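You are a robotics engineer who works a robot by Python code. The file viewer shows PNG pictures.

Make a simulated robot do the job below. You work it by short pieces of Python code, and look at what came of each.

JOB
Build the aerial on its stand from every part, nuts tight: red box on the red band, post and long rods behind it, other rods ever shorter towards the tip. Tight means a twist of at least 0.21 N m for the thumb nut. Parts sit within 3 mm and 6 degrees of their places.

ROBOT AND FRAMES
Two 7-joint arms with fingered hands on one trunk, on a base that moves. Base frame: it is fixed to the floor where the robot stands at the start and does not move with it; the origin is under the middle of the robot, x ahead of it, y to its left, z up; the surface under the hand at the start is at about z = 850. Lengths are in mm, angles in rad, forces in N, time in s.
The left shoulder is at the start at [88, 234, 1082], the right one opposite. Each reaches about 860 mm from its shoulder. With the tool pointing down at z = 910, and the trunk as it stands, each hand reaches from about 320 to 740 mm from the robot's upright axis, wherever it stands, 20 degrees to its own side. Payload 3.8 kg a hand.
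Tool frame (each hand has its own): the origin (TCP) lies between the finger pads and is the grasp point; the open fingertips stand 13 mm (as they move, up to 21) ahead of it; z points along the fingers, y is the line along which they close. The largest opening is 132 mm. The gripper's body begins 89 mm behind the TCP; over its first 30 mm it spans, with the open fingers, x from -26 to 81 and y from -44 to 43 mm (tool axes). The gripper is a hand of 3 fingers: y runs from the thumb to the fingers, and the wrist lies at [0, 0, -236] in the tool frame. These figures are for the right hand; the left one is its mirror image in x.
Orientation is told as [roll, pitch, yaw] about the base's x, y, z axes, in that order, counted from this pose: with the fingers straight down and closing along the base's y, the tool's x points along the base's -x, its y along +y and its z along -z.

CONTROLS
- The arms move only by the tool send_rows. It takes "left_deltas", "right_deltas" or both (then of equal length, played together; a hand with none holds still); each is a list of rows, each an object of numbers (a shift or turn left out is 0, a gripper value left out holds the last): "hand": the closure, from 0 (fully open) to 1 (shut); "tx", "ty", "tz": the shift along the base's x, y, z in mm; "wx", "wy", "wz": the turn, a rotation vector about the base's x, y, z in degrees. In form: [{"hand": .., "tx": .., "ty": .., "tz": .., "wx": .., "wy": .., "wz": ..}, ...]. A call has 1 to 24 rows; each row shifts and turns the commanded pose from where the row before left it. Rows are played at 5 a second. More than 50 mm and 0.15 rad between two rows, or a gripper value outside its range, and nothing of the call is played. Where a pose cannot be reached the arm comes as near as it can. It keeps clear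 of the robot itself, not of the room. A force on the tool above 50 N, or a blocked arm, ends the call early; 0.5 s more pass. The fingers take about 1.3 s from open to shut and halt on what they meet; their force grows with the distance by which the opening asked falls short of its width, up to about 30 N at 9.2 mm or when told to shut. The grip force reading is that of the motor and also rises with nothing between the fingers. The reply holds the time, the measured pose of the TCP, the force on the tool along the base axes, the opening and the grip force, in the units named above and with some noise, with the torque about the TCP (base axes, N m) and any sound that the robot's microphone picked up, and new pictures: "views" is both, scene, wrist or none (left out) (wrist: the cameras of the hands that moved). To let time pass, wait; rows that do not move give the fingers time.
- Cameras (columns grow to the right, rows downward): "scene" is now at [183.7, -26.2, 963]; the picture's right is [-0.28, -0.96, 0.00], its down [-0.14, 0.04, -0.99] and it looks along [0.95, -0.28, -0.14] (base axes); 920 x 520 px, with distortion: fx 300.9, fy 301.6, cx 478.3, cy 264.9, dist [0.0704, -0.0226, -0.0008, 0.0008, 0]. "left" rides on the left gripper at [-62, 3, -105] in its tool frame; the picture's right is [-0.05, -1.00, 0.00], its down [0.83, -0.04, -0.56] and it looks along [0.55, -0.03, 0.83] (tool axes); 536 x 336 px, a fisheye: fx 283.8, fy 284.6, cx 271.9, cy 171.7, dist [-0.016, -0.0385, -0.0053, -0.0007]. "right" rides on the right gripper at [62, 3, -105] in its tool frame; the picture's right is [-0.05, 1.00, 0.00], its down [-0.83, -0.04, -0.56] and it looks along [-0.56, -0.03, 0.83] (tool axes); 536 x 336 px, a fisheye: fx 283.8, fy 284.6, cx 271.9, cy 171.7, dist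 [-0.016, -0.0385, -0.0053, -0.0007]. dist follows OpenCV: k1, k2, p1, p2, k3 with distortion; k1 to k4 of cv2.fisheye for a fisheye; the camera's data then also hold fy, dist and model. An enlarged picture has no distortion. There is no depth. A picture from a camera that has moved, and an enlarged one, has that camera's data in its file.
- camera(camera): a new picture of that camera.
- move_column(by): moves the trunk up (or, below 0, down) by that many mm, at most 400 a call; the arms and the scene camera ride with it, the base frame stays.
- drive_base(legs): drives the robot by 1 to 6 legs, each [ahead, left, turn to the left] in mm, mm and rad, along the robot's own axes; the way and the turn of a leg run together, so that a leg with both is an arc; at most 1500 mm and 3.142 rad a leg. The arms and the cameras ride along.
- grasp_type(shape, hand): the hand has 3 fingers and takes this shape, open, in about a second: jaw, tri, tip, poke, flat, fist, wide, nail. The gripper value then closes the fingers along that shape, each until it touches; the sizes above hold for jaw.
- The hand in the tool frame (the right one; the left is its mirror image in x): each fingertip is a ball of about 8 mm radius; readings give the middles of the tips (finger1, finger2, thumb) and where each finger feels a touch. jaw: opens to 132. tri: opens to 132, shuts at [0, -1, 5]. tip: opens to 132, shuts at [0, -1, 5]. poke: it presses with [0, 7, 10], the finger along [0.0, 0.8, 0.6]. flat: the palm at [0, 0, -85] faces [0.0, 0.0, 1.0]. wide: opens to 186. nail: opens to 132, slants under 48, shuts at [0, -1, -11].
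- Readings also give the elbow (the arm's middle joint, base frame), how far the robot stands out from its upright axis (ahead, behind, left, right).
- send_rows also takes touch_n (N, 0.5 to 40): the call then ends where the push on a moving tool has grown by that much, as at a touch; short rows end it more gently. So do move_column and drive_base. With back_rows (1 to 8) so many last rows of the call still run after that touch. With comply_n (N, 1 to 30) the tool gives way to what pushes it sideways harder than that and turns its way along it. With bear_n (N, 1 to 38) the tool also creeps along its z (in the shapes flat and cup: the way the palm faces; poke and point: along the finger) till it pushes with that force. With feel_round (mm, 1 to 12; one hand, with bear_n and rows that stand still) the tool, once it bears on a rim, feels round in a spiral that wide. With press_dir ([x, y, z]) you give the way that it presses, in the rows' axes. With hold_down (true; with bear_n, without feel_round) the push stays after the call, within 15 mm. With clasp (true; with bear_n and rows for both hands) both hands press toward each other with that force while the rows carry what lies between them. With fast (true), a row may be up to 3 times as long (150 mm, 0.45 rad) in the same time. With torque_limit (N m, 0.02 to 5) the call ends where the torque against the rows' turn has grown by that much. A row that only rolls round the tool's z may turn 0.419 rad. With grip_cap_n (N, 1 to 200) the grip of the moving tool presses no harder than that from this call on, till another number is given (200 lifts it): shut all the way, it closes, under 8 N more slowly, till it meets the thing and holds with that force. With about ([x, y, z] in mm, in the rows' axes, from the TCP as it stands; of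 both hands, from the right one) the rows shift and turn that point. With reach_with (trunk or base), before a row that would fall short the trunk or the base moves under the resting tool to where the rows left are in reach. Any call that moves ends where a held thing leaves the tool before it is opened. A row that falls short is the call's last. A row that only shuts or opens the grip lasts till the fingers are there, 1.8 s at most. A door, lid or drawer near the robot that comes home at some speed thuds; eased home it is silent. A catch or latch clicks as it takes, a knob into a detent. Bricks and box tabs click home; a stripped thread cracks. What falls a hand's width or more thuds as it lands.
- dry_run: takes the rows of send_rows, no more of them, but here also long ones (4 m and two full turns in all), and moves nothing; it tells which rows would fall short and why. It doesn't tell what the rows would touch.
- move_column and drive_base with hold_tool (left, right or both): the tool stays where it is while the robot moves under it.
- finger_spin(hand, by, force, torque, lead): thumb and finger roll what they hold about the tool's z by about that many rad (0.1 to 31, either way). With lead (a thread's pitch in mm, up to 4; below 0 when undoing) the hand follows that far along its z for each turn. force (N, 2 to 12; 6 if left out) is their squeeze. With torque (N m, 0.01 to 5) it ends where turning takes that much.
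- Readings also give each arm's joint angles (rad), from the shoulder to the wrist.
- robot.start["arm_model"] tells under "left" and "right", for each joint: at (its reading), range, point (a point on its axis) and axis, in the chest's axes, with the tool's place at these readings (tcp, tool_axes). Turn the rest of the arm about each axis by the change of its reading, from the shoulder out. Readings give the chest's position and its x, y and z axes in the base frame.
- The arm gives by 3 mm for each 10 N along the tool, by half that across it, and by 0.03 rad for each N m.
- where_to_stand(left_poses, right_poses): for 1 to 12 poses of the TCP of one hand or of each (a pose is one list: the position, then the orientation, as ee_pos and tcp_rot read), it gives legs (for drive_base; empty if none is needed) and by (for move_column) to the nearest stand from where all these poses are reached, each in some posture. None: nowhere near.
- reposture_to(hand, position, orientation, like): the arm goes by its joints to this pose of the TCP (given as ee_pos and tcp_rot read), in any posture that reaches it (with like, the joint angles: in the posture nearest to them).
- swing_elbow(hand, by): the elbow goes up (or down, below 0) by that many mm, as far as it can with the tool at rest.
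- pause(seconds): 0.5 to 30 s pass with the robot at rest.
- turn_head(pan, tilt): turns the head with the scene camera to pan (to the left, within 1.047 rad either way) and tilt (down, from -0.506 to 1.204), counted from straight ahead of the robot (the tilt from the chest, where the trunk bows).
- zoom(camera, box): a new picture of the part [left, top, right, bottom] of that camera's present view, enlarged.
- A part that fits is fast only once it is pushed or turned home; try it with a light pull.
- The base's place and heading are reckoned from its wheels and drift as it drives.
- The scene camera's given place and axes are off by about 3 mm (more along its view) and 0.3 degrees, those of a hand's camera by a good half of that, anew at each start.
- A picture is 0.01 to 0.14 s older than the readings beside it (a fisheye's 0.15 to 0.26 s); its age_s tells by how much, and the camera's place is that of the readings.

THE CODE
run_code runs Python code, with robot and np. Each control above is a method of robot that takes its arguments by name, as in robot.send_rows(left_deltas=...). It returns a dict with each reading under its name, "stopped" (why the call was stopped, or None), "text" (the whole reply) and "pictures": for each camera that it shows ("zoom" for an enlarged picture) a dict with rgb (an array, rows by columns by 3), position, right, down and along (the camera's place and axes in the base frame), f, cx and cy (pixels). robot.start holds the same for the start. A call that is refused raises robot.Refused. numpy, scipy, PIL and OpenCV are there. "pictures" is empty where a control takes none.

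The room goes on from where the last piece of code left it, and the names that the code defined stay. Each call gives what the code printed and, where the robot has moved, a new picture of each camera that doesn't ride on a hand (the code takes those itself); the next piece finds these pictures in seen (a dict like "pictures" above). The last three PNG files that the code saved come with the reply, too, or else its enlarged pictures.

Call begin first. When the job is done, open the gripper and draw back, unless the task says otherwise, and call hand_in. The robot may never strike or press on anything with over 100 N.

Request:
begin()

```text
The code runs in /workdir/runs/start0.
time_s: 0.0
left_ee_pos: [496.0, 42.2, 987.1]
left_tcp_rot: [-0.001, 0.001, 0.002]
left_contact_force: [0.7, -0.1, -0.1]
left_ft_torque: [0.04, -0.03, 0.0]
left_finger_gap: 131.8
left_finger_force: 0.1
left_shape: jaw
left_fingertips: [[-12.6, 74.3, 5.1], [11.3, 74.2, 5.1], [0.4, -75.5, 4.2]]
left_joint angles: [2.03, 0.764, -0.979, 1.613, -1.456, 1.906, -0.241]
left_elbow: [399.9, 306.8, 1125.3]
right_ee_pos: [357.6, -253.1, 1163.6]
right_tcp_rot: [0.001, -0.001, 0.0]
right_contact_force: [-0.2, 0.5, -0.9]
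right_ft_torque: [0.02, -0.02, 0.0]
right_finger_gap: 132.3
right_finger_force: 0.0
right_shape: jaw
right_fingertips: [[11.9, 73.8, 5.0], [-11.7, 74.1, 4.6], [-0.5, -74.5, 4.3]]
right_joint angles: [0.316, 2.416, 0.785, 1.735, 2.484, -1.813, -0.785]
right_elbow: [142.2, -440.5, 1306.0]
trunk travel left (down, up): [-375.0, 107.0]
robot x, y, heading: [-1.4, -0.0, -0.001]
stands out: [583.0, 280.0, 377.0, 521.0]
chest position: [40.6, 0.2, 1074.0]
chest axes: [[0.8929, 0.0, -0.4503], [0.0, 1.0, 0.0], [0.4503, 0.0, 0.8929]]
head pan, tilt: [-0.286, 0.145]
at 0 s; pictures: scene
```

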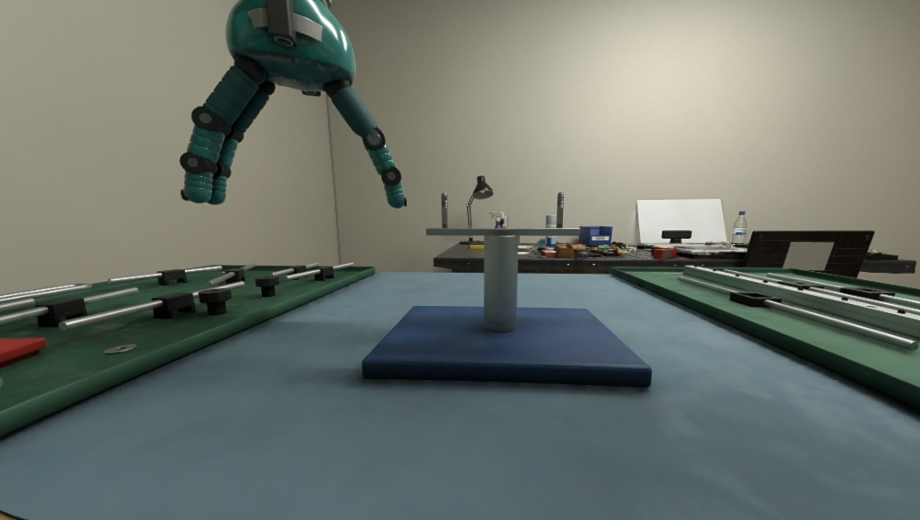

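```python
import json, os
from PIL import Image
print({k:v for k,v in robot.start.items() if k not in('pictures','text')})
def save(p,name,scale=1):
    im=Image.fromarray(p['rgb'])
    if scale!=1: im=im.resize((int(im.width*scale),int(im.height*scale)),Image.LANCZOS)
    im.save(name)
for c in ['left','right']:
    r=robot.camera(camera=c)
    p=r['pictures'][c]
    print({k:v for k,v in p.items() if k!='rgb'})
    save(p,c+'.png',2)
print(r['text'])
print(os.getcwd())
```

```text
{'stopped': None, 'time_s': 0.0, 'left_ee_pos': [496.0, 42.2, 987.1], 'left_tcp_rot': [-0.001, 0.001, 0.002], 'left_contact_force': [0.7, -0.1, -0.1], 'left_ft_torque': [0.04, -0.03, 0.0], 'left_finger_gap': 131.8, 'left_finger_force': 0.1, 'left_shape': 'jaw', 'left_fingertips': [[-12.6, 74.3, 5.1], [11.3, 74.2, 5.1], [0.4, -75.5, 4.2]], 'left_joint angles': [2.03, 0.764, -0.979, 1.613, -1.456, 1.906, -0.241], 'left_elbow': [399.9, 306.8, 1125.3], 'right_ee_pos': [357.6, -253.1, 1163.6], 'right_tcp_rot': [0.001, -0.001, 0.0], 'right_contact_force': [-0.2, 0.5, -0.9], 'right_ft_torque': [0.02, -0.02, 0.0], 'right_finger_gap': 132.3, 'right_finger_force': 0.0, 'right_shape': 'jaw', 'right_fingertips': [[11.9, 73.8, 5.0], [-11.7, 74.1, 4.6], [-0.5, -74.5, 4.3]], 'right_joint angles': [0.316, 2.416, 0.785, 1.735, 2.484, -1.813, -0.785], 'right_elbow': [142.2, -440.5, 1306.0], 'trunk travel left (down, up)': [-375.0, 107.0], 'robot x, y, heading': [-1.4, -0.0, -0.001], 'stands out': [583.0, 280.0, 377.0, 521.0], 'chest position': [40.6, 0.2, 1074.0], 'chest axes': [[0.8929, 0.0, -0.4503], [0.0, 1.0, 0.0], [0.4503, 0.0, 0.8929]], 'head pan, tilt': [-0.286, 0.145], 'arm_model': {'left': {'at': [2.02999, 0.76445, -0.97913, 1.61234, -1.45508, 1.9052, -0.23998], 'range': [[-1.15192, 2.96706], [-0.40143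, 2.56563], [-2.56563, 2.56563], [0.03491, 2.51327], [-2.86234, 2.86234], [-2.00713, 2.00713], [-3.00197, 3.00197]], 'point': [[20.0, 173.9, 0.0], [38.3, 234.2, 28.1], [115.8, 264.3, 77.5], [299.2, 307.6, 205.1], [328.1, 228.3, 258.3], [338.8, 42.7, 338.1], [363.5, 42.7, 288.9]], 'axis': [[0.0, -0.9553, -0.2955], [-0.4432, -0.2649, 0.8564], [-0.8015, -0.3109, -0.5109], [0.5918, -0.2892, -0.7524], [-0.0529, 0.9175, -0.3942], [0.8673, 0.2378, 0.4373], [-0.4502, 0.0, 0.8929]], 'slides': [False, False, False, False, False, False, False], 'tcp': [445.2, 42.7, 127.0], 'tool_axes': [[-0.8929, -0.0001, -0.4502], [-0.0001, 1.0, 0.0], [0.4502, 0.0, -0.8929]]}, 'right': {'at': [0.31521, 2.41606, 0.7861, 1.73398, 2.48343, -1.81322, -0.7847], 'range': [[-1.15192, 2.96706], [-0.40143, 2.56563], [-2.56563, 2.56563], [0.03491, 2.51327], [-2.86234, 2.86234], [-2.00713, 2.00713], [-3.00197, 3.00197]], 'point': [[20.0, -173.9, 0.0], [26.3, -242.6, 1.0], [10.8, -307.5, 71.0], [-11.2, -441.7, 253.5], [34.4, -393.1, 327.7], [136.4, -254.1, 433.7], [161.2, -254.1, 384.6]], 'axis': [[0.0, -0.9553, 0.2955], [-0.9507, -0.0916, -0.2962], [-0.1608, -0.6711, 0.7237], [-0.86, 0.4551, 0.2309], [0.504, 0.6866, 0.524], [0.6315, -0.7069, 0.3188], [0.4511, 0.0005, -0.8925]], 'slides': [False, False, False, False, False, False, False], 'tcp': [243.0, -254.0, 222.8], 'tool_axes': [[-0.8925, 0.0003, -0.4511], [0.0, 1.0, 0.0005], [0.4511, 0.0005, -0.8925]]}}}
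{'position': array([ 556.2,   45.6, 1092.4]), 'right': array([ 5.140e-02, -9.986e-01,  4.000e-04]), 'down': array([-0.8319, -0.0426,  0.5534]), 'along': array([-0.5527, -0.0288, -0.8329]), 'f': 283.8, 'cx': 271.9, 'cy': 171.7, 'fy': 284.6, 'dist': array([-0.016 , -0.0385, -0.0053, -0.0007]), 'model': 'fisheye', 'age_s': 0.165}
{'position': array([ 295. , -251.8, 1268.2]), 'right': array([0.0529, 0.9986, 0.0018]), 'down': array([ 0.8301, -0.045 ,  0.5559]), 'along': array([ 0.5551, -0.0279, -0.8313]), 'f': 283.8, 'cx': 271.9, 'cy': 171.7, 'fy': 284.6, 'dist': array([-0.016 , -0.0385, -0.0053, -0.0007]), 'model': 'fisheye', 'age_s': 0.211}
taken
/workdir/runs/start0
at 0 s; pictures: left.png, right.png
```

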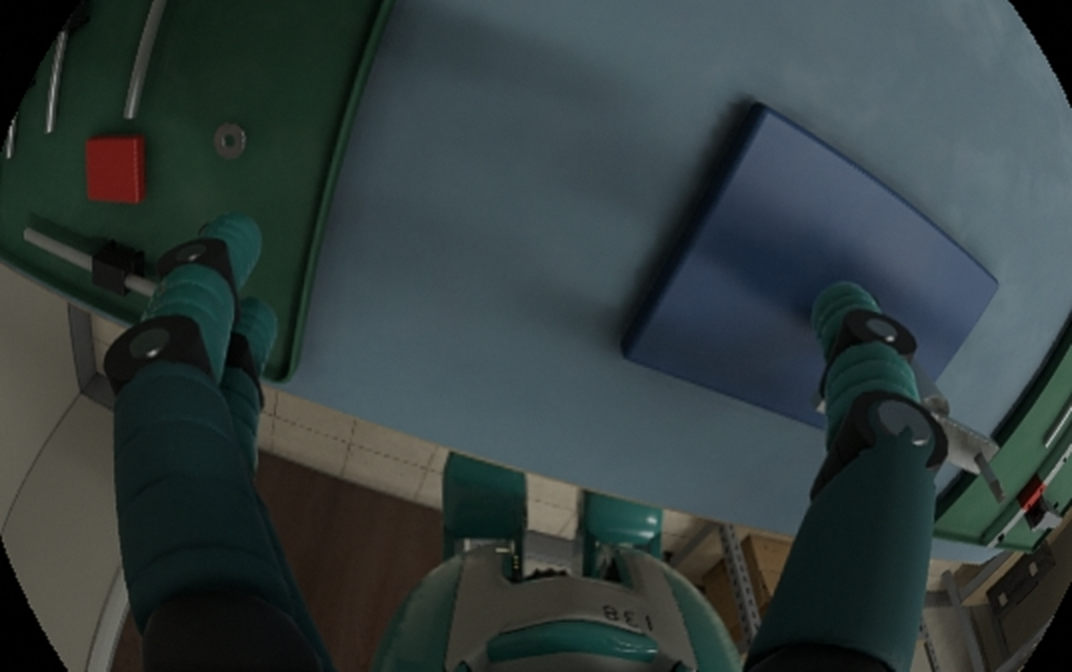

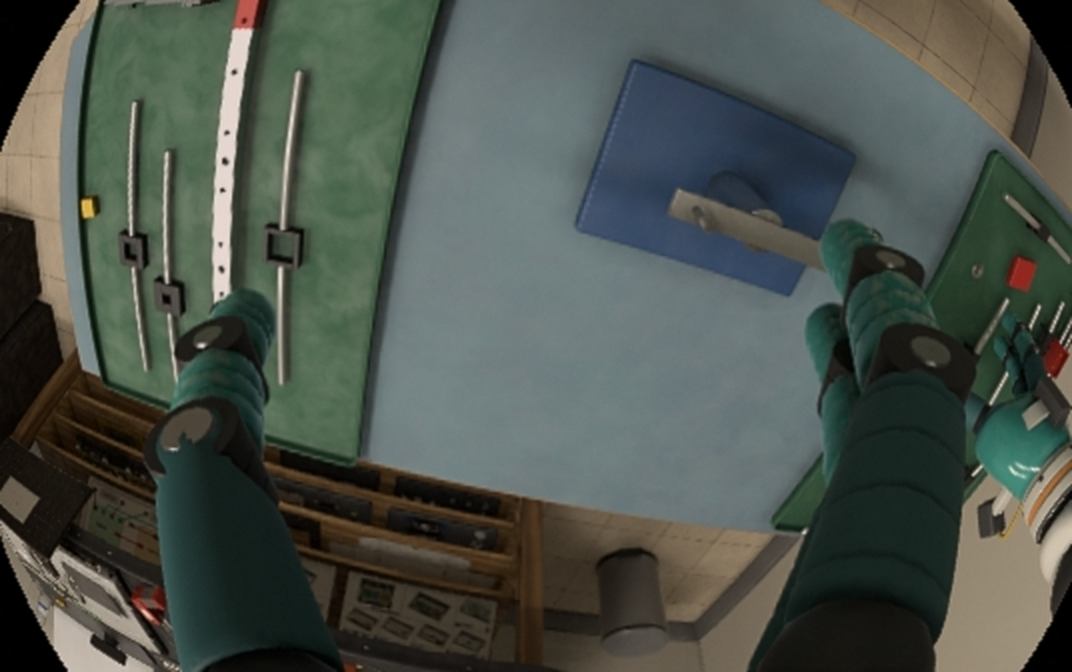

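```python
r=robot.move_column(by=105)
print(r['text'])
r=robot.turn_head(pan=-0.286,tilt=0.3)
p=r['pictures']['scene']; print({k:v for k,v in p.items() if k!='rgb'})
for c in ['left','right']:
    r=robot.camera(camera=c)
    p=r['pictures'][c]
    print({k:v for k,v in p.items() if k!='rgb'})
    save(p,c+'.png',2)
```

```text
time_s: 1.9
left_ee_pos: [496.7, 42.9, 1089.0]
left_tcp_rot: [0.003, 0.002, 0.002]
left_contact_force: [0.2, -0.3, 0.3]
left_ft_torque: [0.0, 0.03, -0.03]
left_finger_gap: 131.8
left_finger_force: 0.1
left_shape: jaw
left_fingertips: [[-12.6, 74.3, 5.1], [11.3, 74.2, 5.1], [0.4, -75.5, 4.2]]
left_joint angles: [1.772, 0.627, -1.1, 1.339, -1.468, 1.806, -0.459]
left_elbow: [342.6, 289.1, 1255.6]
right_ee_pos: [361.9, -253.8, 1266.2]
right_tcp_rot: [0.001, 0.004, 0.001]
right_contact_force: [-0.4, 0.2, 0.0]
right_ft_torque: [0.01, -0.01, 0.02]
right_finger_gap: 132.3
right_finger_force: 0.0
right_shape: jaw
right_fingertips: [[11.9, 73.8, 5.0], [-11.7, 74.1, 4.6], [-0.5, -74.5, 4.3]]
right_joint angles: [-0.246, 2.567, 0.827, 1.553, 2.496, -1.705, -0.977]
right_elbow: [108.4, -405.6, 1441.2]
trunk travel left (down, up): [-480.0, 2.0]
robot x, y, heading: [-1.3, -0.0, -0.001]
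stands out: [585.0, 280.0, 359.0, 483.0]
chest position: [-15.4, 0.2, 1182.0]
chest axes: [[0.9911, 0.0001, -0.1335], [-0.0001, 1.0, 0.0001], [0.1335, 0.0, 0.9911]]
head pan, tilt: [-0.286, 0.145]
{'position': array([ 197.8,  -26.4, 1086.3]), 'right': array([-0.2831, -0.9591,  0.    ]), 'down': array([-0.2841,  0.0838, -0.9551]), 'along': array([ 0.9161, -0.2703, -0.2962]), 'f': 300.9, 'cx': 478.3, 'cy': 264.9, 'fy': 301.6, 'dist': array([ 0.0704, -0.0226, -0.0008,  0.0008,  0.    ]), 'model': 'radial', 'age_s': 0.097}
{'position': array([ 557.5,   46.5, 1197.4]), 'right': array([ 0.0533, -0.9986,  0.    ]), 'down': array([-0.8311, -0.0444,  0.5543]), 'along': array([-0.5535, -0.0295, -0.8323]), 'f': 283.8, 'cx': 271.9, 'cy': 171.7, 'fy': 284.6, 'dist': array([-0.016 , -0.0385, -0.0053, -0.0007]), 'model': 'fisheye', 'age_s': 0.181}
{'position': array([ 296.4, -251.1, 1371.8]), 'right': array([4.960e-02, 9.988e-01, 9.000e-04]), 'down': array([ 0.8292, -0.0416,  0.5574]), 'along': array([ 0.5567, -0.0269, -0.8303]), 'f': 283.8, 'cx': 271.9, 'cy': 171.7, 'fy': 284.6, 'dist': array([-0.016 , -0.0385, -0.0053, -0.0007]), 'model': 'fisheye', 'age_s': 0.194}
at 3 s; pictures: scene, left.png, right.png
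```

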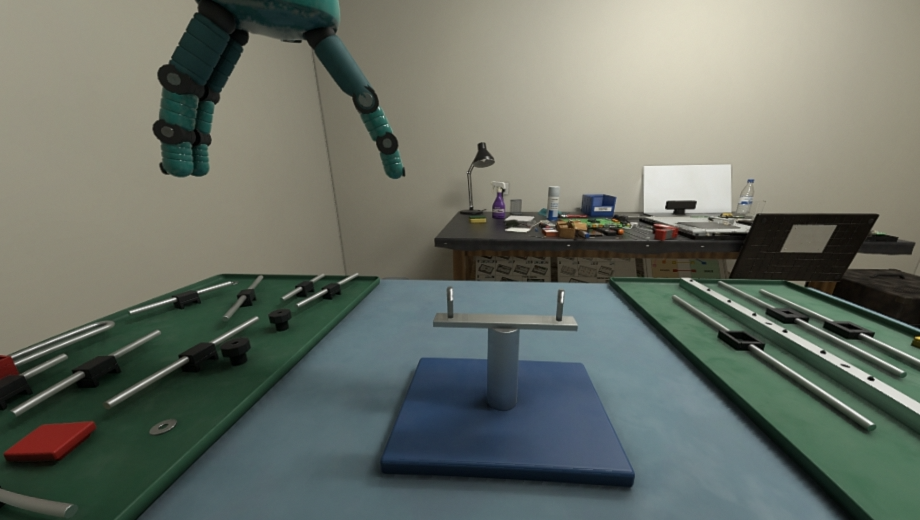

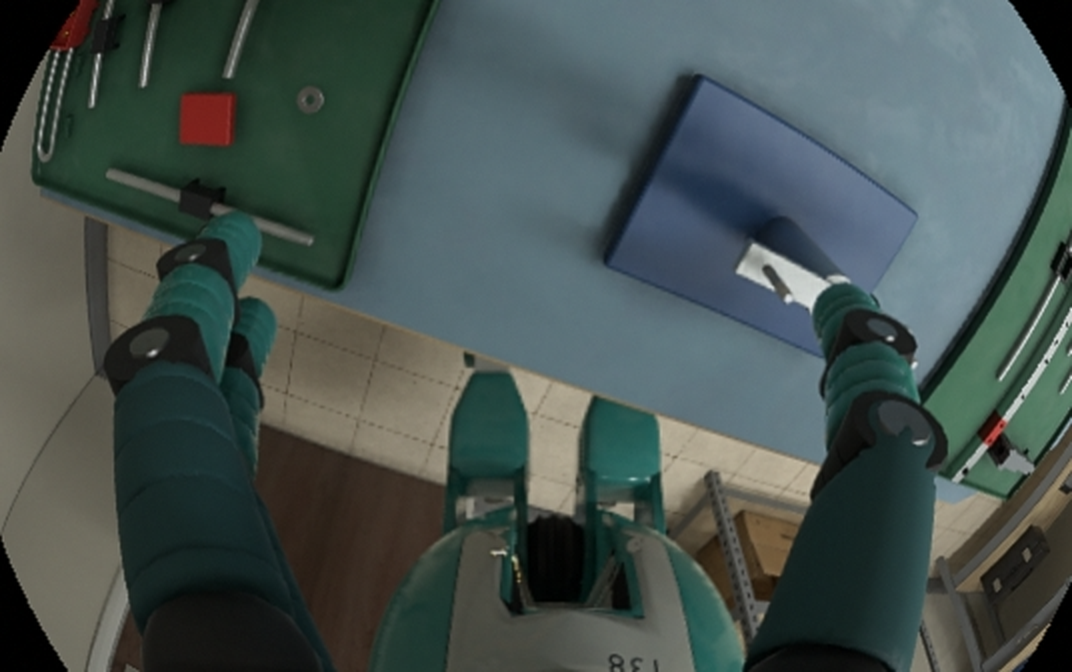

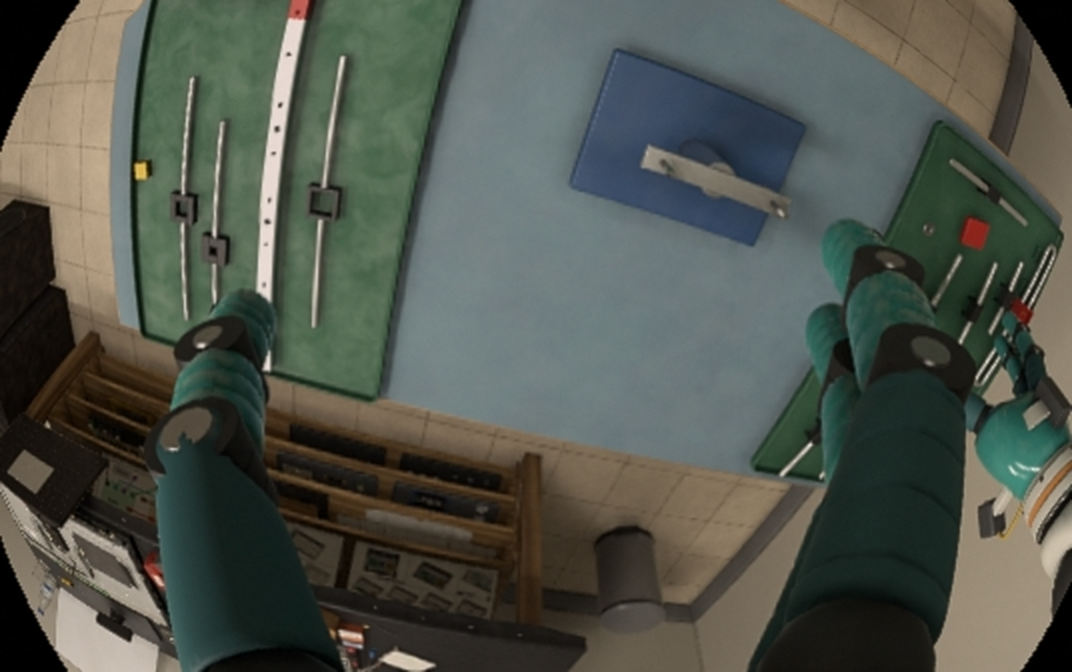

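```python
pics={}
r=robot.turn_head(pan=0.55,tilt=0.5)
pics['sL']=r['pictures']['scene']; save(pics['sL'],'sL.png',1.6)
r=robot.turn_head(pan=-1.04,tilt=0.5)
pics['sR']=r['pictures']['scene']; save(pics['sR'],'sR.png',1.6)
for k in ['sL','sR']: print({a:v for a,v in pics[k].items() if a!='rgb'})
```

```text
{'position': array([ 185.8,   47.6, 1067.9]), 'right': array([ 0.523 , -0.8523,  0.    ]), 'down': array([-0.4087, -0.2508, -0.8775]), 'along': array([ 0.7479,  0.4589, -0.4795]), 'f': 300.9, 'cx': 478.3, 'cy': 264.9, 'fy': 301.6, 'dist': array([ 0.0704, -0.0226, -0.0008,  0.0008,  0.    ]), 'model': 'radial', 'age_s': 0.123}
{'position': array([ 171.7,  -65.1, 1067.9]), 'right': array([-0.7164, -0.6977,  0.    ]), 'down': array([-0.3346,  0.3435, -0.8775]), 'along': array([ 0.6123, -0.6286, -0.4795]), 'f': 300.9, 'cx': 478.3, 'cy': 264.9, 'fy': 301.6, 'dist': array([ 0.0704, -0.0226, -0.0008,  0.0008,  0.    ]), 'model': 'radial', 'age_s': 0.123}
at 6 s; pictures: scene, sL.png, sR.png
```

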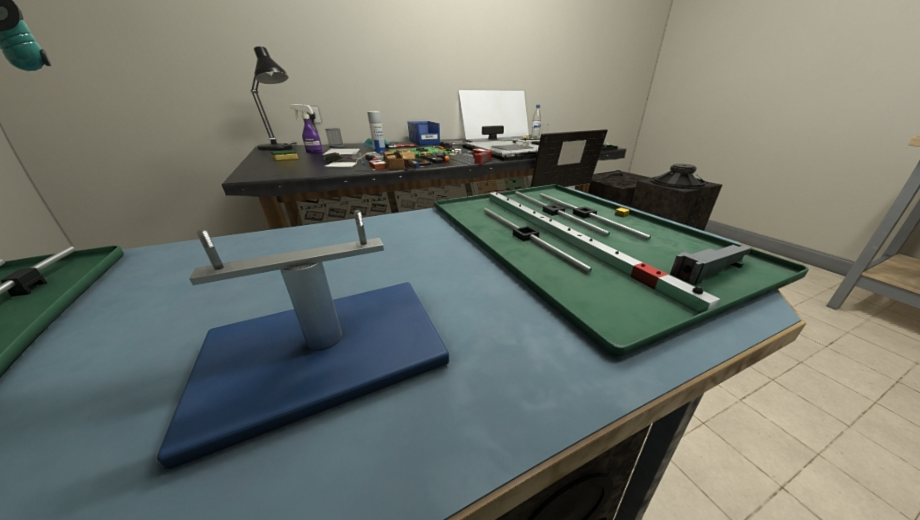

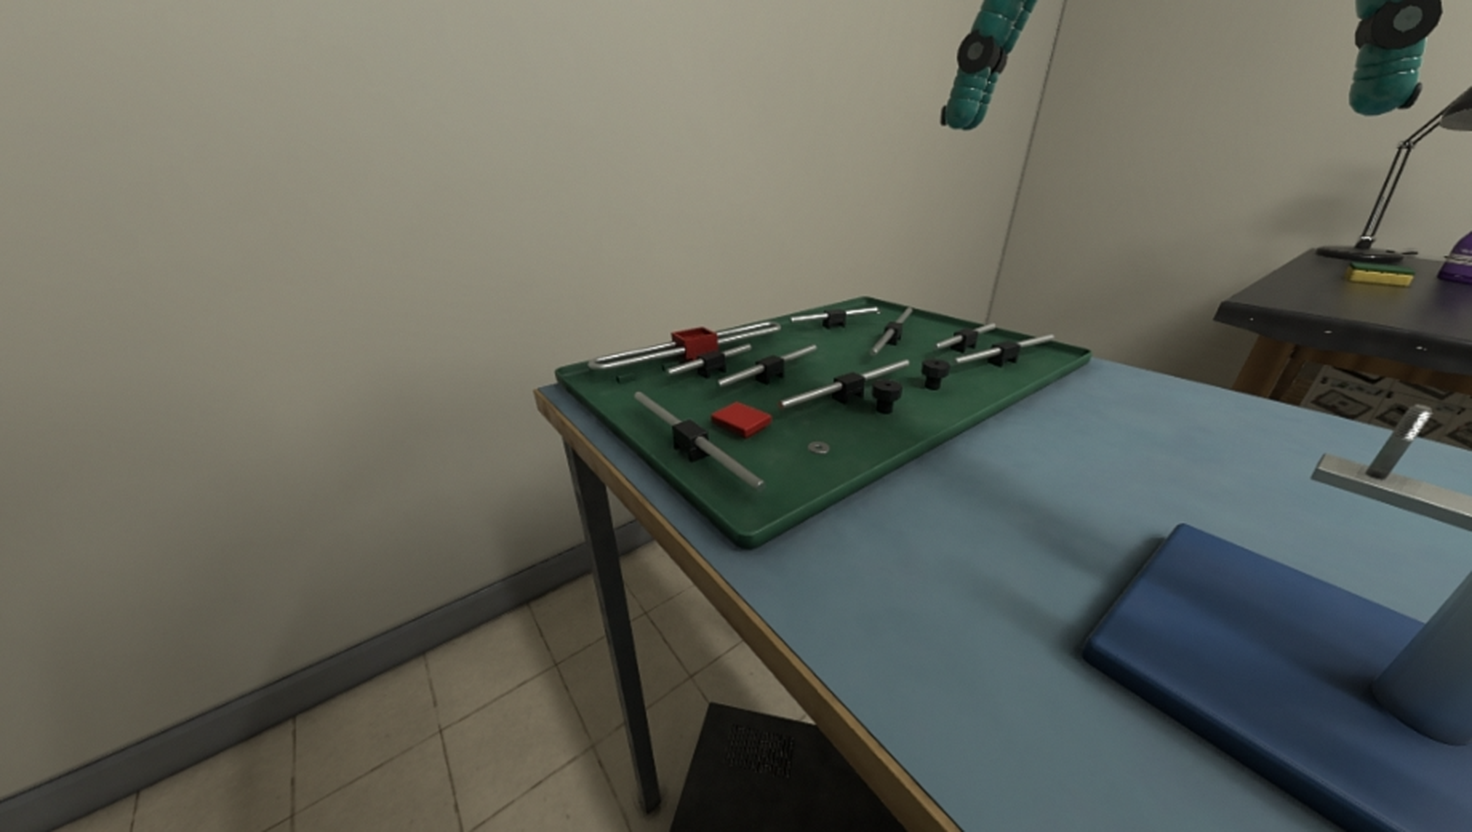

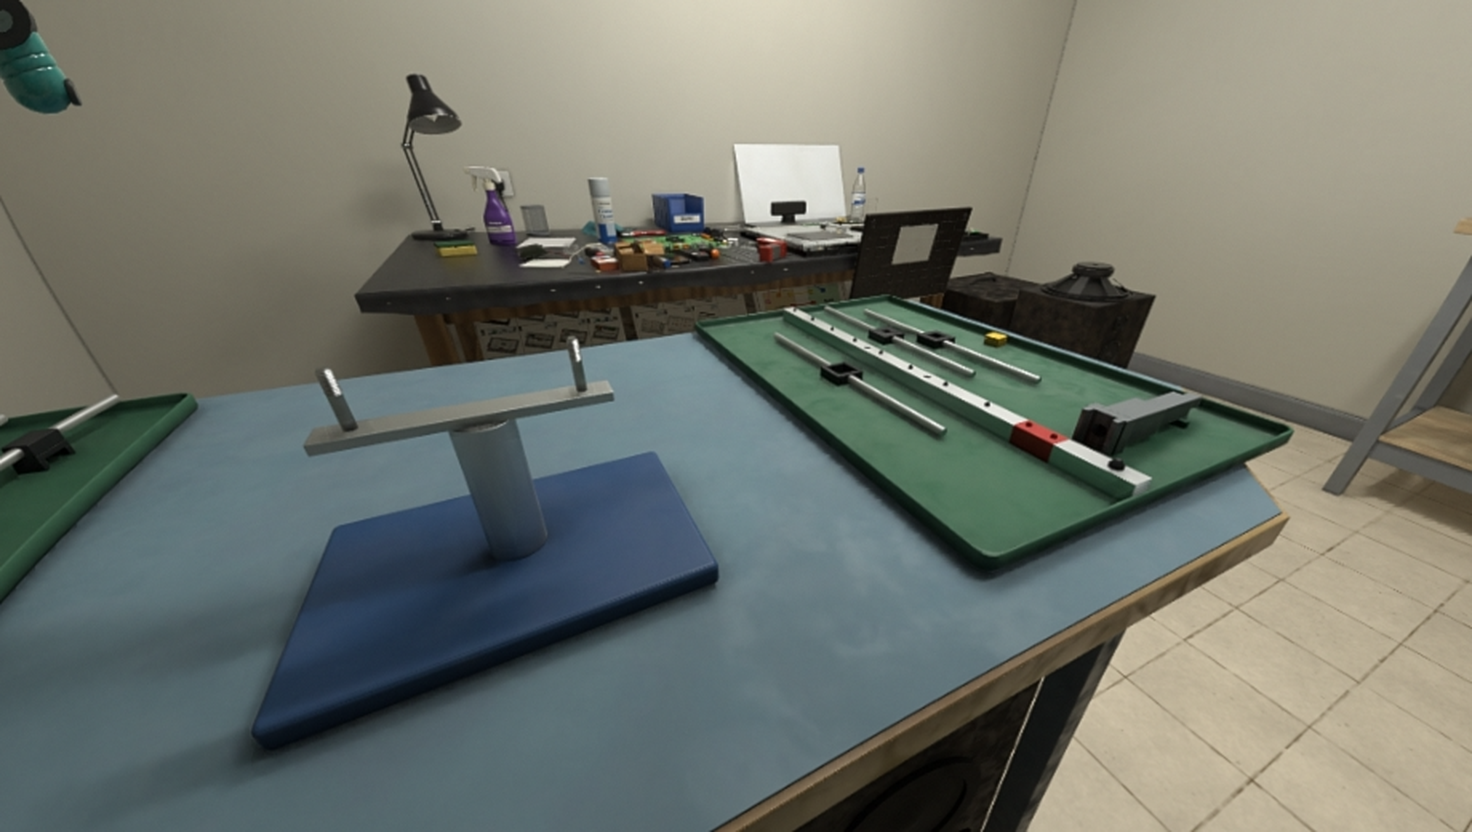

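```python
def zoom(cam,box,name=None):
    r=robot.zoom(camera=cam,box=[float(b) for b in box])
    p=r['pictures']['zoom']
    if name: save(p,name+'.png'); pics[name]=p
    return p
p=zoom('scene',[620,220,780,320],'z1'); print(p['rgb'].shape,{a:v for a,v in p.items() if a!='rgb'})
p=zoom('scene',[480,175,680,285],'z2')
p=zoom('scene',[180,190,400,310],'z3')
```

```text
(518, 920, 3) {'position': array([ 171.7,  -65.1, 1067.9]), 'right': array([-0.7164, -0.6977,  0.    ]), 'down': array([-0.3346,  0.3435, -0.8775]), 'along': array([ 0.6123, -0.6286, -0.4795]), 'f': 1587.0, 'cx': -666.7, 'cy': 231.9, 'age_s': 0.123}
at 6 s; pictures: z1.png, z2.png, z3.png
```

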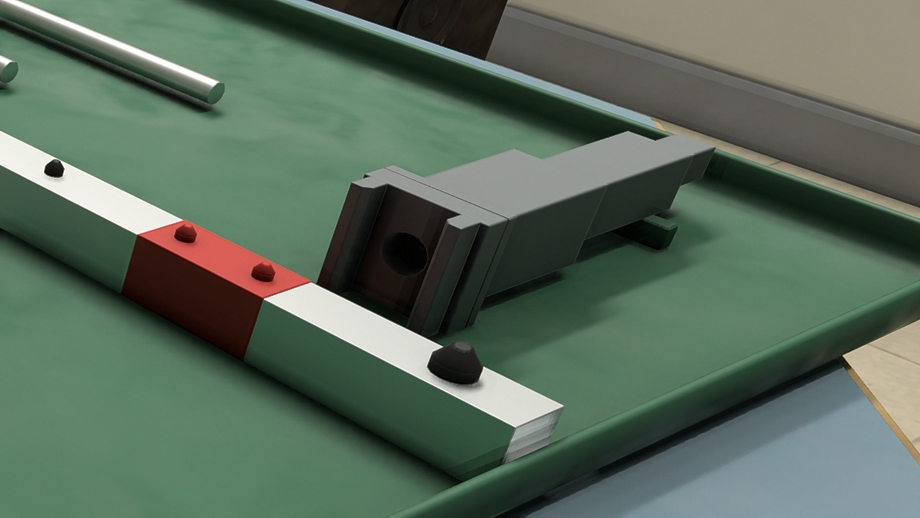

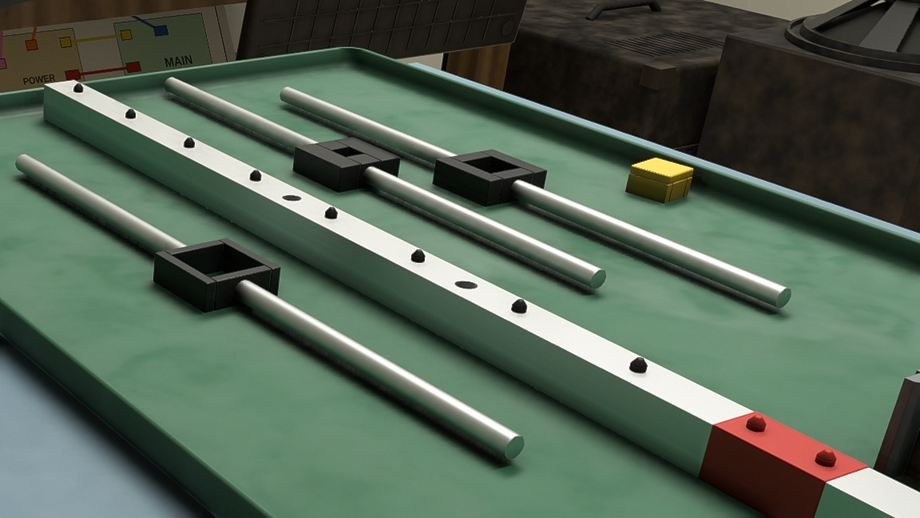

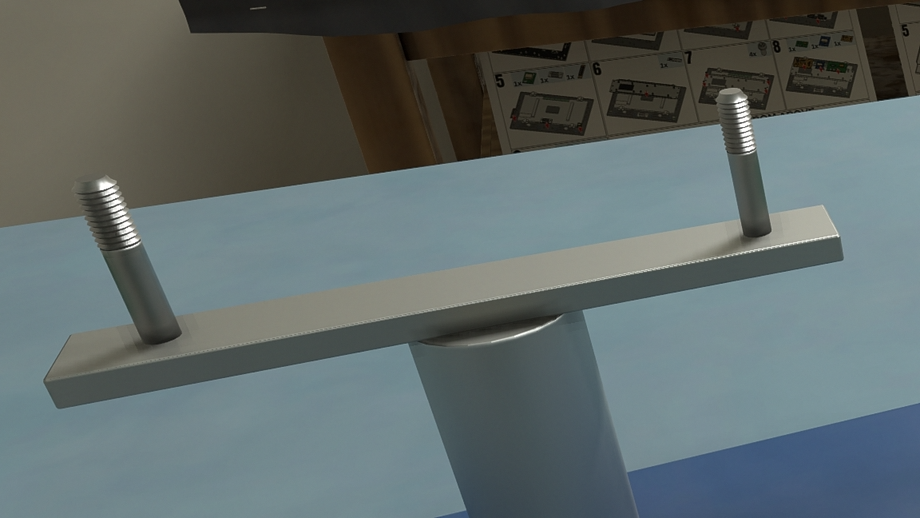

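```python
r=robot.turn_head(pan=0.55,tilt=0.5)
p=zoom('scene',[340,185,520,290],'z1')
p=zoom('scene',[500,175,690,280],'z2')
p=zoom('scene',[380,230,580,345],'z3')
```

```text
at 8 s; pictures: scene, z1.png, z2.png, z3.png
```

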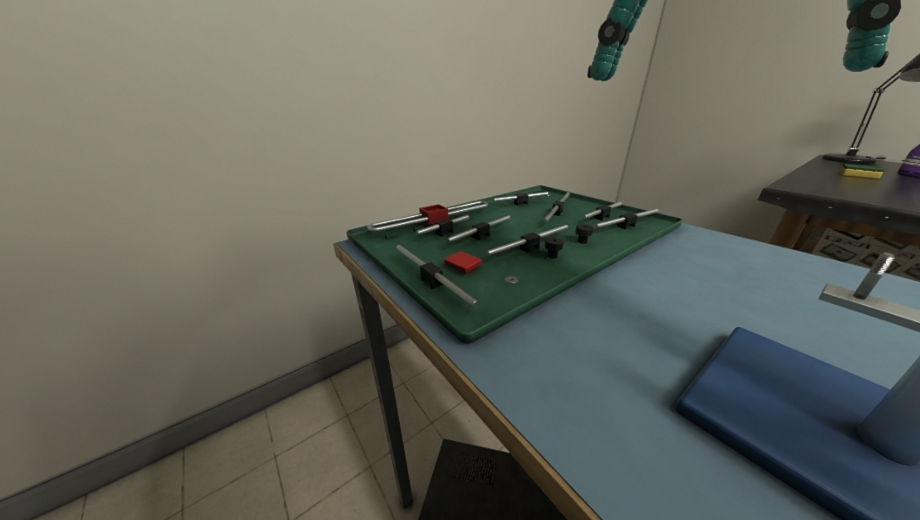

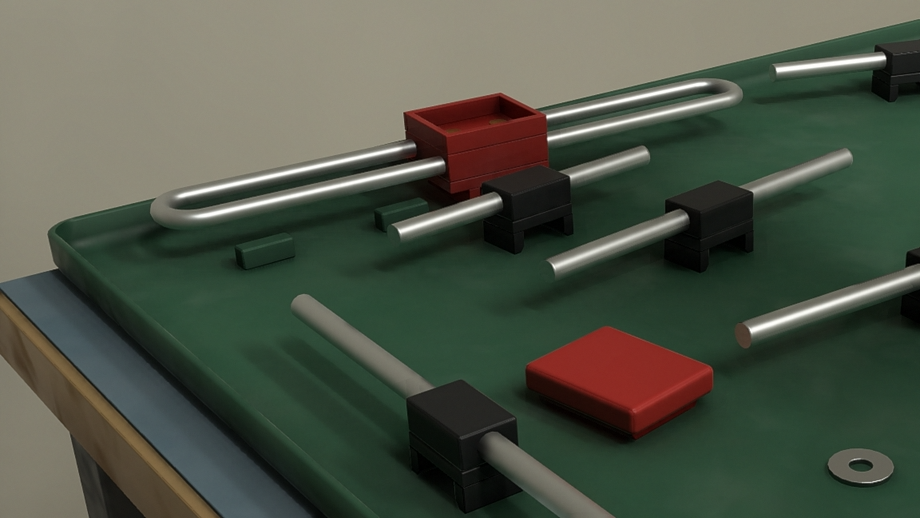

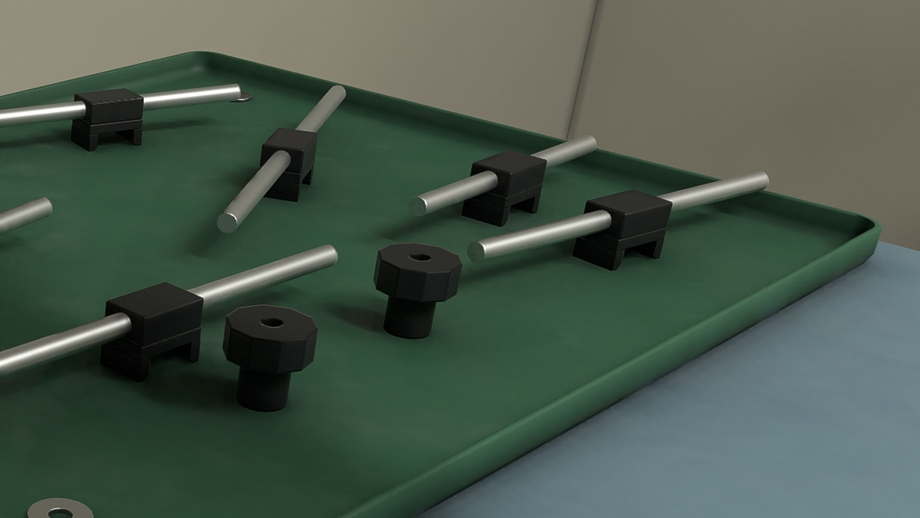

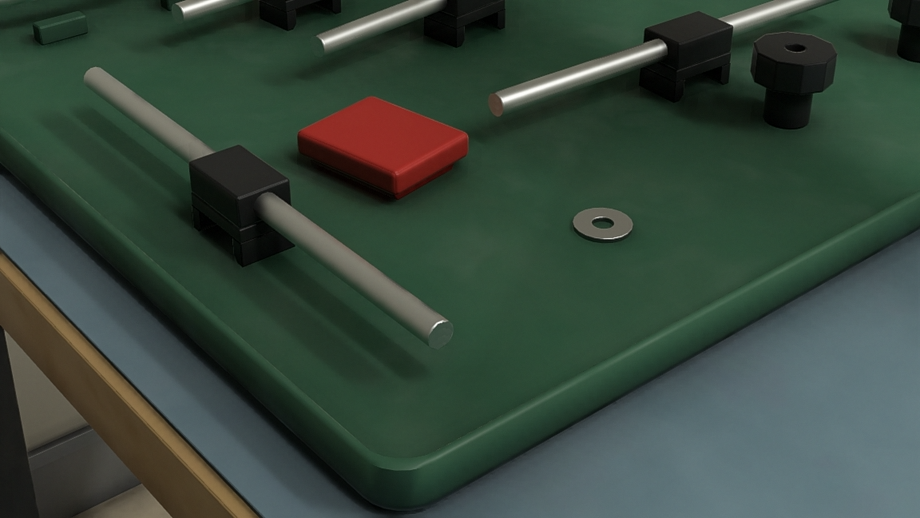

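```python
src = r'''
import numpy as np, cv2, time
from PIL import Image, ImageDraw
from scipy.spatial.transform import Rotation as Rot
np.set_printoptions(precision=2,suppress=True,linewidth=160)
def camR(p): return np.array([p['right'],p['down'],p['along']],float)
def ray(p,u,v):
    f=p['f']; fy=p.get('fy',f); K=np.array([[f,0,p['cx']],[0,fy,p['cy']],[0,0,1.]])
    m=p.get('model')
    if m=='fisheye':
        x=(u-p['cx'])/f; y=(v-p['cy'])/fy; td=np.hypot(x,y); k=p['dist']; t=td
        for i in range(20):
            t2=t*t; g=t*(1+k[0]*t2+k[1]*t2**2+k[2]*t2**3+k[3]*t2**4)-td
            dg=1+3*k[0]*t2+5*k[1]*t2**2+7*k[2]*t2**3+9*k[3]*t2**4; t-=g/dg
        d=np.array([np.sin(t)*x/max(td,1e-9),np.sin(t)*y/max(td,1e-9),np.cos(t)])
    elif m=='radial':
        q=cv2.undistortPointsIter(np.array([[[u,v]]],float),K,np.array(p['dist'],float),None,None,(3,50,1e-9))[0,0]; d=np.array([q[0],q[1],1.])
    else: d=np.array([(u-p['cx'])/f,(v-p['cy'])/fy,1.])
    d=camR(p).T@d
    return d/np.linalg.norm(d)
def proj(p,X):
    X=np.asarray(X,float); sh=X.shape[:-1]; c=(X.reshape(-1,3)-p['position'])@camR(p).T
    f=p['f']; fy=p.get('fy',f); m=p.get('model')
    if m=='fisheye':
        r=np.hypot(c[:,0],c[:,1]); t=np.arctan2(r,c[:,2]); k=p['dist']; t=np.minimum(t,1.35); t2=t*t
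        td=t*(1+k[0]*t2+k[1]*t2**2+k[2]*t2**3+k[3]*t2**4); x=td*c[:,0]/np.maximum(r,1e-9); y=td*c[:,1]/np.maximum(r,1e-9)
    else:
        z=np.maximum(c[:,2],1e-3); x=c[:,0]/z; y=c[:,1]/z
        if m=='radial':
            k=p['dist']; r2=np.minimum(x*x+y*y,3.5); s=1+k[0]*r2+k[1]*r2*r2+k[4]*r2**3
            x,y=x*s+2*k[2]*x*y+k[3]*(r2+2*x*x), y*s+k[2]*(r2+2*y*y)+2*k[3]*x*y
    return np.stack([f*x+p['cx'],fy*y+p['cy']],-1).reshape(sh+(2,))
def hit(p,u,v,z):
    d=ray(p,u,v); o=np.array(p['position'],float); return o+d*(z-o[2])/d[2]
def tri(obs):
    A=np.zeros((3,3)); b=np.zeros(3)
    for p,u,v in obs:
        d=ray(p,u,v); M=np.eye(3)-np.outer(d,d); A+=M; b+=M@p['position']
    X=np.linalg.solve(A,b)
    res=[float(np.linalg.norm(np.cross(X-p['position'],ray(p,u,v)))) for p,u,v in obs]
    return X,np.round(res,2)
def ortho(p,cx,cy,z,w,h,res=1.0,ang=0.0,grid=50,gain=1.0):
    # top view: picture up = +x turned by ang, picture left = +y ; returns PIL image
    W=int(w/res);H=int(h/res)
    uu,vv=np.meshgrid(np.arange(W),np.arange(H))
    a=(H/2-vv)*res; b=(W/2-uu)*res; c,s=np.cos(ang),np.sin(ang)
    X=np.stack([cx+a*c-b*s,cy+a*s+b*c,np.full(a.shape,float(z))],-1)
    q=proj(p,X).astype(np.float32)
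    im=cv2.remap(p['rgb'],q[...,0],q[...,1],cv2.INTER_CUBIC)
    im=np.clip(255*(im/255.)**(1/gain),0,255).astype(np.uint8)
    I=Image.fromarray(im)
    if grid:
        d=ImageDraw.Draw(I,'RGBA')
        def px(x,y):
            dx,dy=x-cx,y-cy; a=dx*c+dy*s; b=-dx*s+dy*c
            return (W/2-b/res,H/2-a/res)
        L=max(w,h)
        for x in np.arange(np.floor((cx-L)/grid)*grid,cx+L,grid):
            d.line([px(x,cy-L),px(x,cy+L)],fill=(255,255,0,60)); 
            t=px(x,cy+w/2-2*res); d.text((2,t[1]),'%d'%x,fill=(255,255,0,255))
        for y in np.arange(np.floor((cy-L)/grid)*grid,cy+L,grid):
            d.line([px(cx-L,y),px(cx+L,y)],fill=(255,255,0,60))
            t=px(cx+h/2,y); d.text((t[0]+2,2),'%d'%y,fill=(0,255,255,255))
    return I
'''
open('/workdir/lib1.py','w').write(src); exec(src)
I1=ortho(pics['sL'],500,250,853,700,700,res=0.8); I1.save('o1.png')
I2=ortho(pics['sR'],350,-420,853,900,800,res=0.9); I2.save('o2.png')
```

```text
at 8 s; pictures: o1.png, o2.png
```

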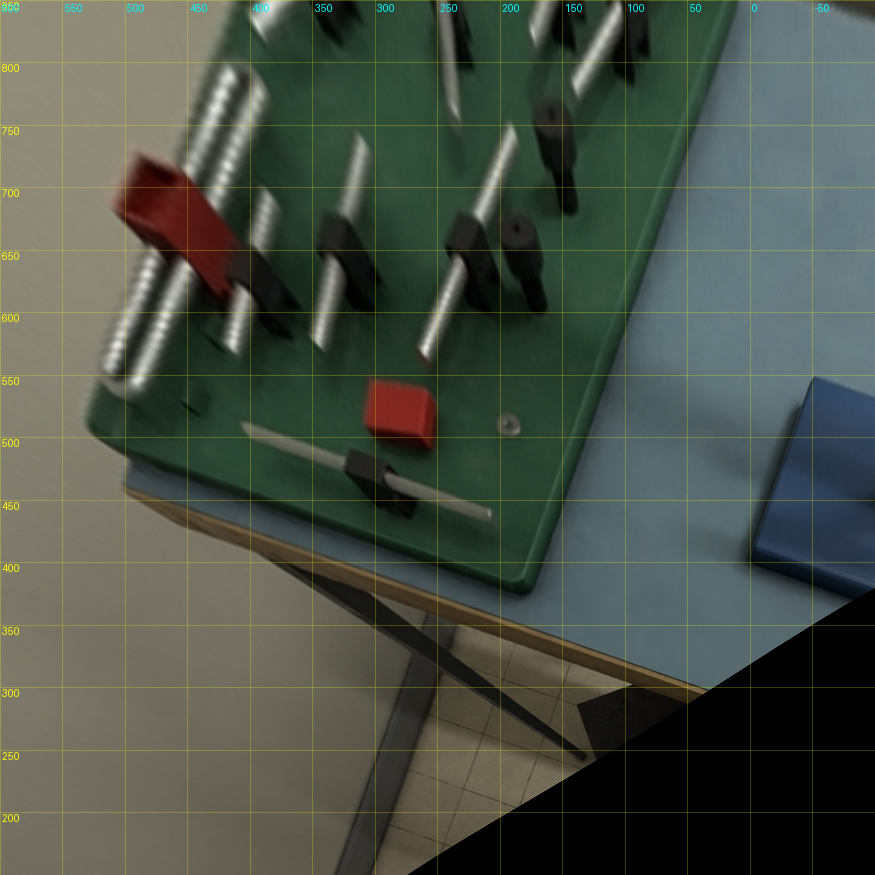

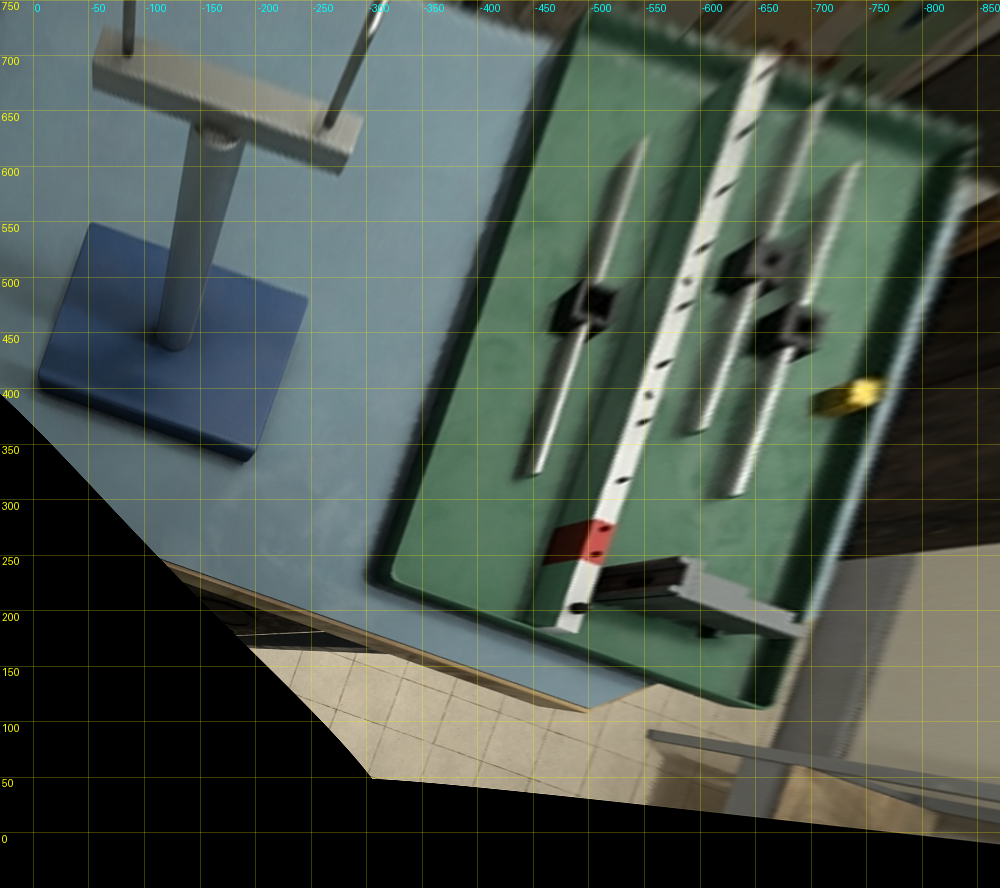

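```python
r=robot.turn_head(pan=0.6,tilt=1.2); pics['dL']=r['pictures']['scene']; save(pics['dL'],'dL.png')
r=robot.turn_head(pan=-1.04,tilt=1.2); pics['dR']=r['pictures']['scene']; save(pics['dR'],'dR.png')
r=robot.turn_head(pan=-0.3,tilt=1.2); pics['dC']=r['pictures']['scene']
print(r['text'])
print([m for m in dir(robot) if not m.startswith('_')])
```

```text
time_s: 12.6
left_ee_pos: [495.1, 42.1, 1092.6]
left_tcp_rot: [0.001, -0.004, -0.001]
left_contact_force: [-0.6, -0.3, 0.4]
left_ft_torque: [0.03, 0.01, 0.0]
left_finger_gap: 131.8
left_finger_force: 0.0
left_shape: jaw
left_fingertips: [[-12.6, 74.3, 5.1], [11.3, 74.2, 5.1], [0.4, -75.5, 4.2]]
left_joint angles: [1.775, 0.628, -1.1, 1.342, -1.466, 1.808, -0.457]
left_elbow: [340.9, 290.2, 1255.6]
right_ee_pos: [358.4, -254.8, 1268.7]
right_tcp_rot: [0.0, -0.004, 0.002]
right_contact_force: [0.2, -0.2, -0.4]
right_ft_torque: [0.02, 0.02, -0.01]
right_finger_gap: 132.3
right_finger_force: 0.0
right_shape: jaw
right_fingertips: [[11.9, 73.8, 5.0], [-11.7, 74.1, 4.6], [-0.5, -74.5, 4.3]]
right_joint angles: [-0.241, 2.567, 0.829, 1.553, 2.496, -1.707, -0.976]
right_elbow: [107.5, -407.2, 1439.5]
trunk travel left (down, up): [-480.0, 2.0]
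robot x, y, heading: [-1.4, -0.0, -0.001]
stands out: [583.0, 280.0, 359.0, 483.0]
chest position: [-17.0, -0.7, 1181.7]
chest axes: [[0.9914, 0.0, -0.131], [0.0, 1.0, 0.0], [0.131, 0.0, 0.9914]]
head pan, tilt: [-0.302, 1.0]
cut short: leg 1
['Refused', 'start']
at 13 s; pictures: scene, dL.png, dR.png
```

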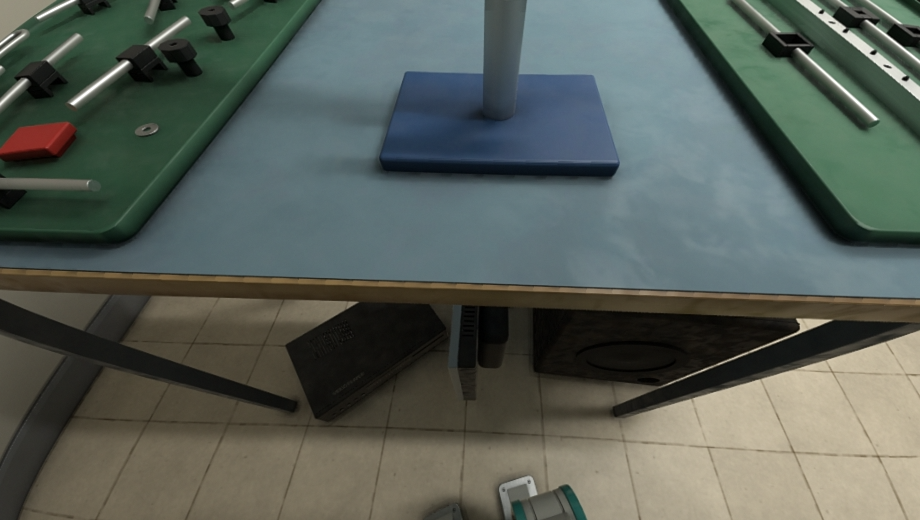

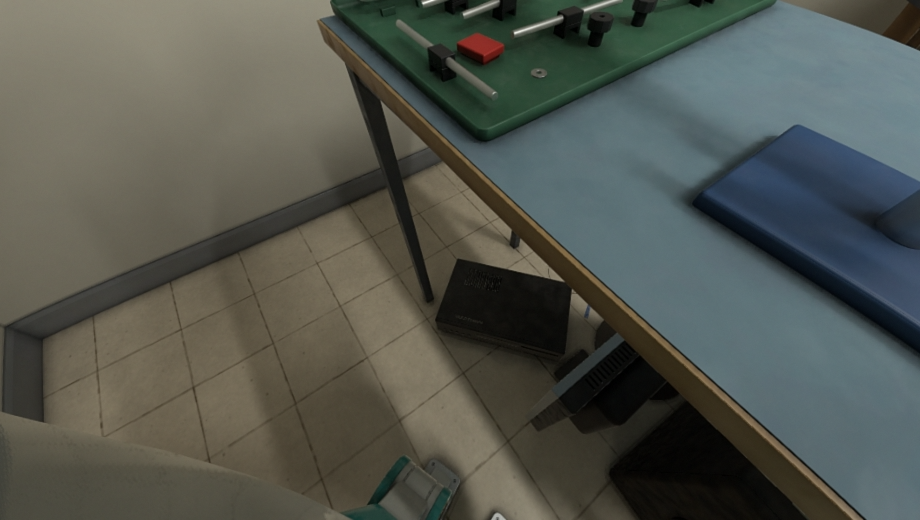

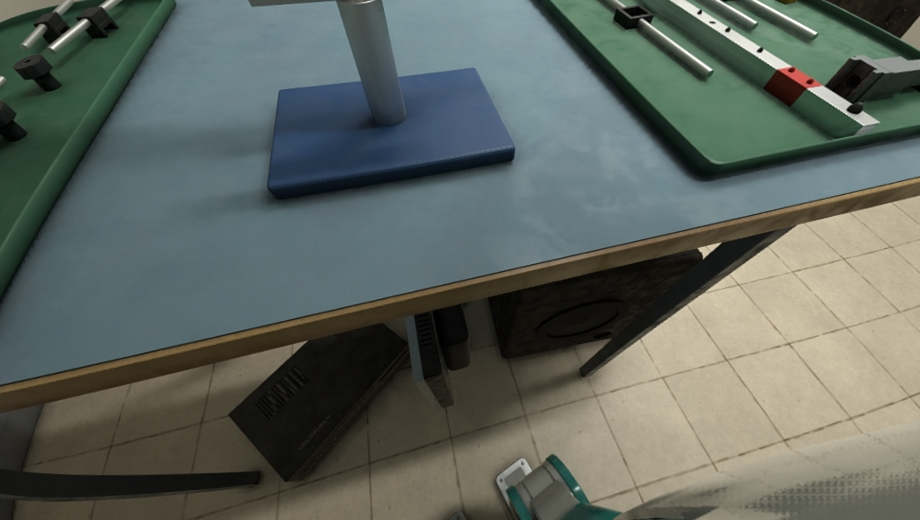

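```python
for k in ['dL','dC','dR']: print({a:v for a,v in pics[k].items() if a!='rgb'})
I=ortho(pics['dC'],300,0,0,2000,1200,res=2,ang=0,grid=100,gain=1.5); I.save('o1.png')
I=ortho(pics['dL'],300,500,0,2000,1800,res=2,ang=0,grid=100,gain=1.5); I.save('o2.png')
p=pics['dC']
e1=hit(p,10,268,850); e2=hit(p,910,298,850); print(e1,e2,np.degrees(np.arctan2(e1[0]-e2[0],e1[1]-e2[1])))
```

```text
{'position': array([ 165.7,   39.4, 1026.9]), 'right': array([ 0.56, -0.83,  0.  ]), 'down': array([-0.69, -0.48, -0.54]), 'along': array([ 0.45,  0.3 , -0.84]), 'f': 300.9, 'cx': 478.3, 'cy': 264.9, 'fy': 301.6, 'dist': array([ 0.07, -0.02, -0.  ,  0.  ,  0.  ]), 'model': 'radial', 'age_s': 0.119}
{'position': array([ 174.7,  -20.7, 1026.9]), 'right': array([-0.3 , -0.95,  0.  ]), 'down': array([-0.8 ,  0.25, -0.54]), 'along': array([ 0.52, -0.16, -0.84]), 'f': 300.9, 'cx': 478.3, 'cy': 264.9, 'fy': 301.6, 'dist': array([ 0.07, -0.02, -0.  ,  0.  ,  0.  ]), 'model': 'radial', 'age_s': 0.118}
{'position': array([ 165.8,  -39.1, 1026.9]), 'right': array([-0.56, -0.83,  0.  ]), 'down': array([-0.7 ,  0.47, -0.54]), 'along': array([ 0.45, -0.3 , -0.84]), 'f': 300.9, 'cx': 478.3, 'cy': 264.9, 'fy': 301.6, 'dist': array([ 0.07, -0.02, -0.  ,  0.  ,  0.  ]), 'model': 'radial', 'age_s': 0.118}
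[373.11 244.28 850.  ] [ 180.02 -302.53  850.  ] 19.449332043170767
at 13 s; pictures: o1.png, o2.png
```

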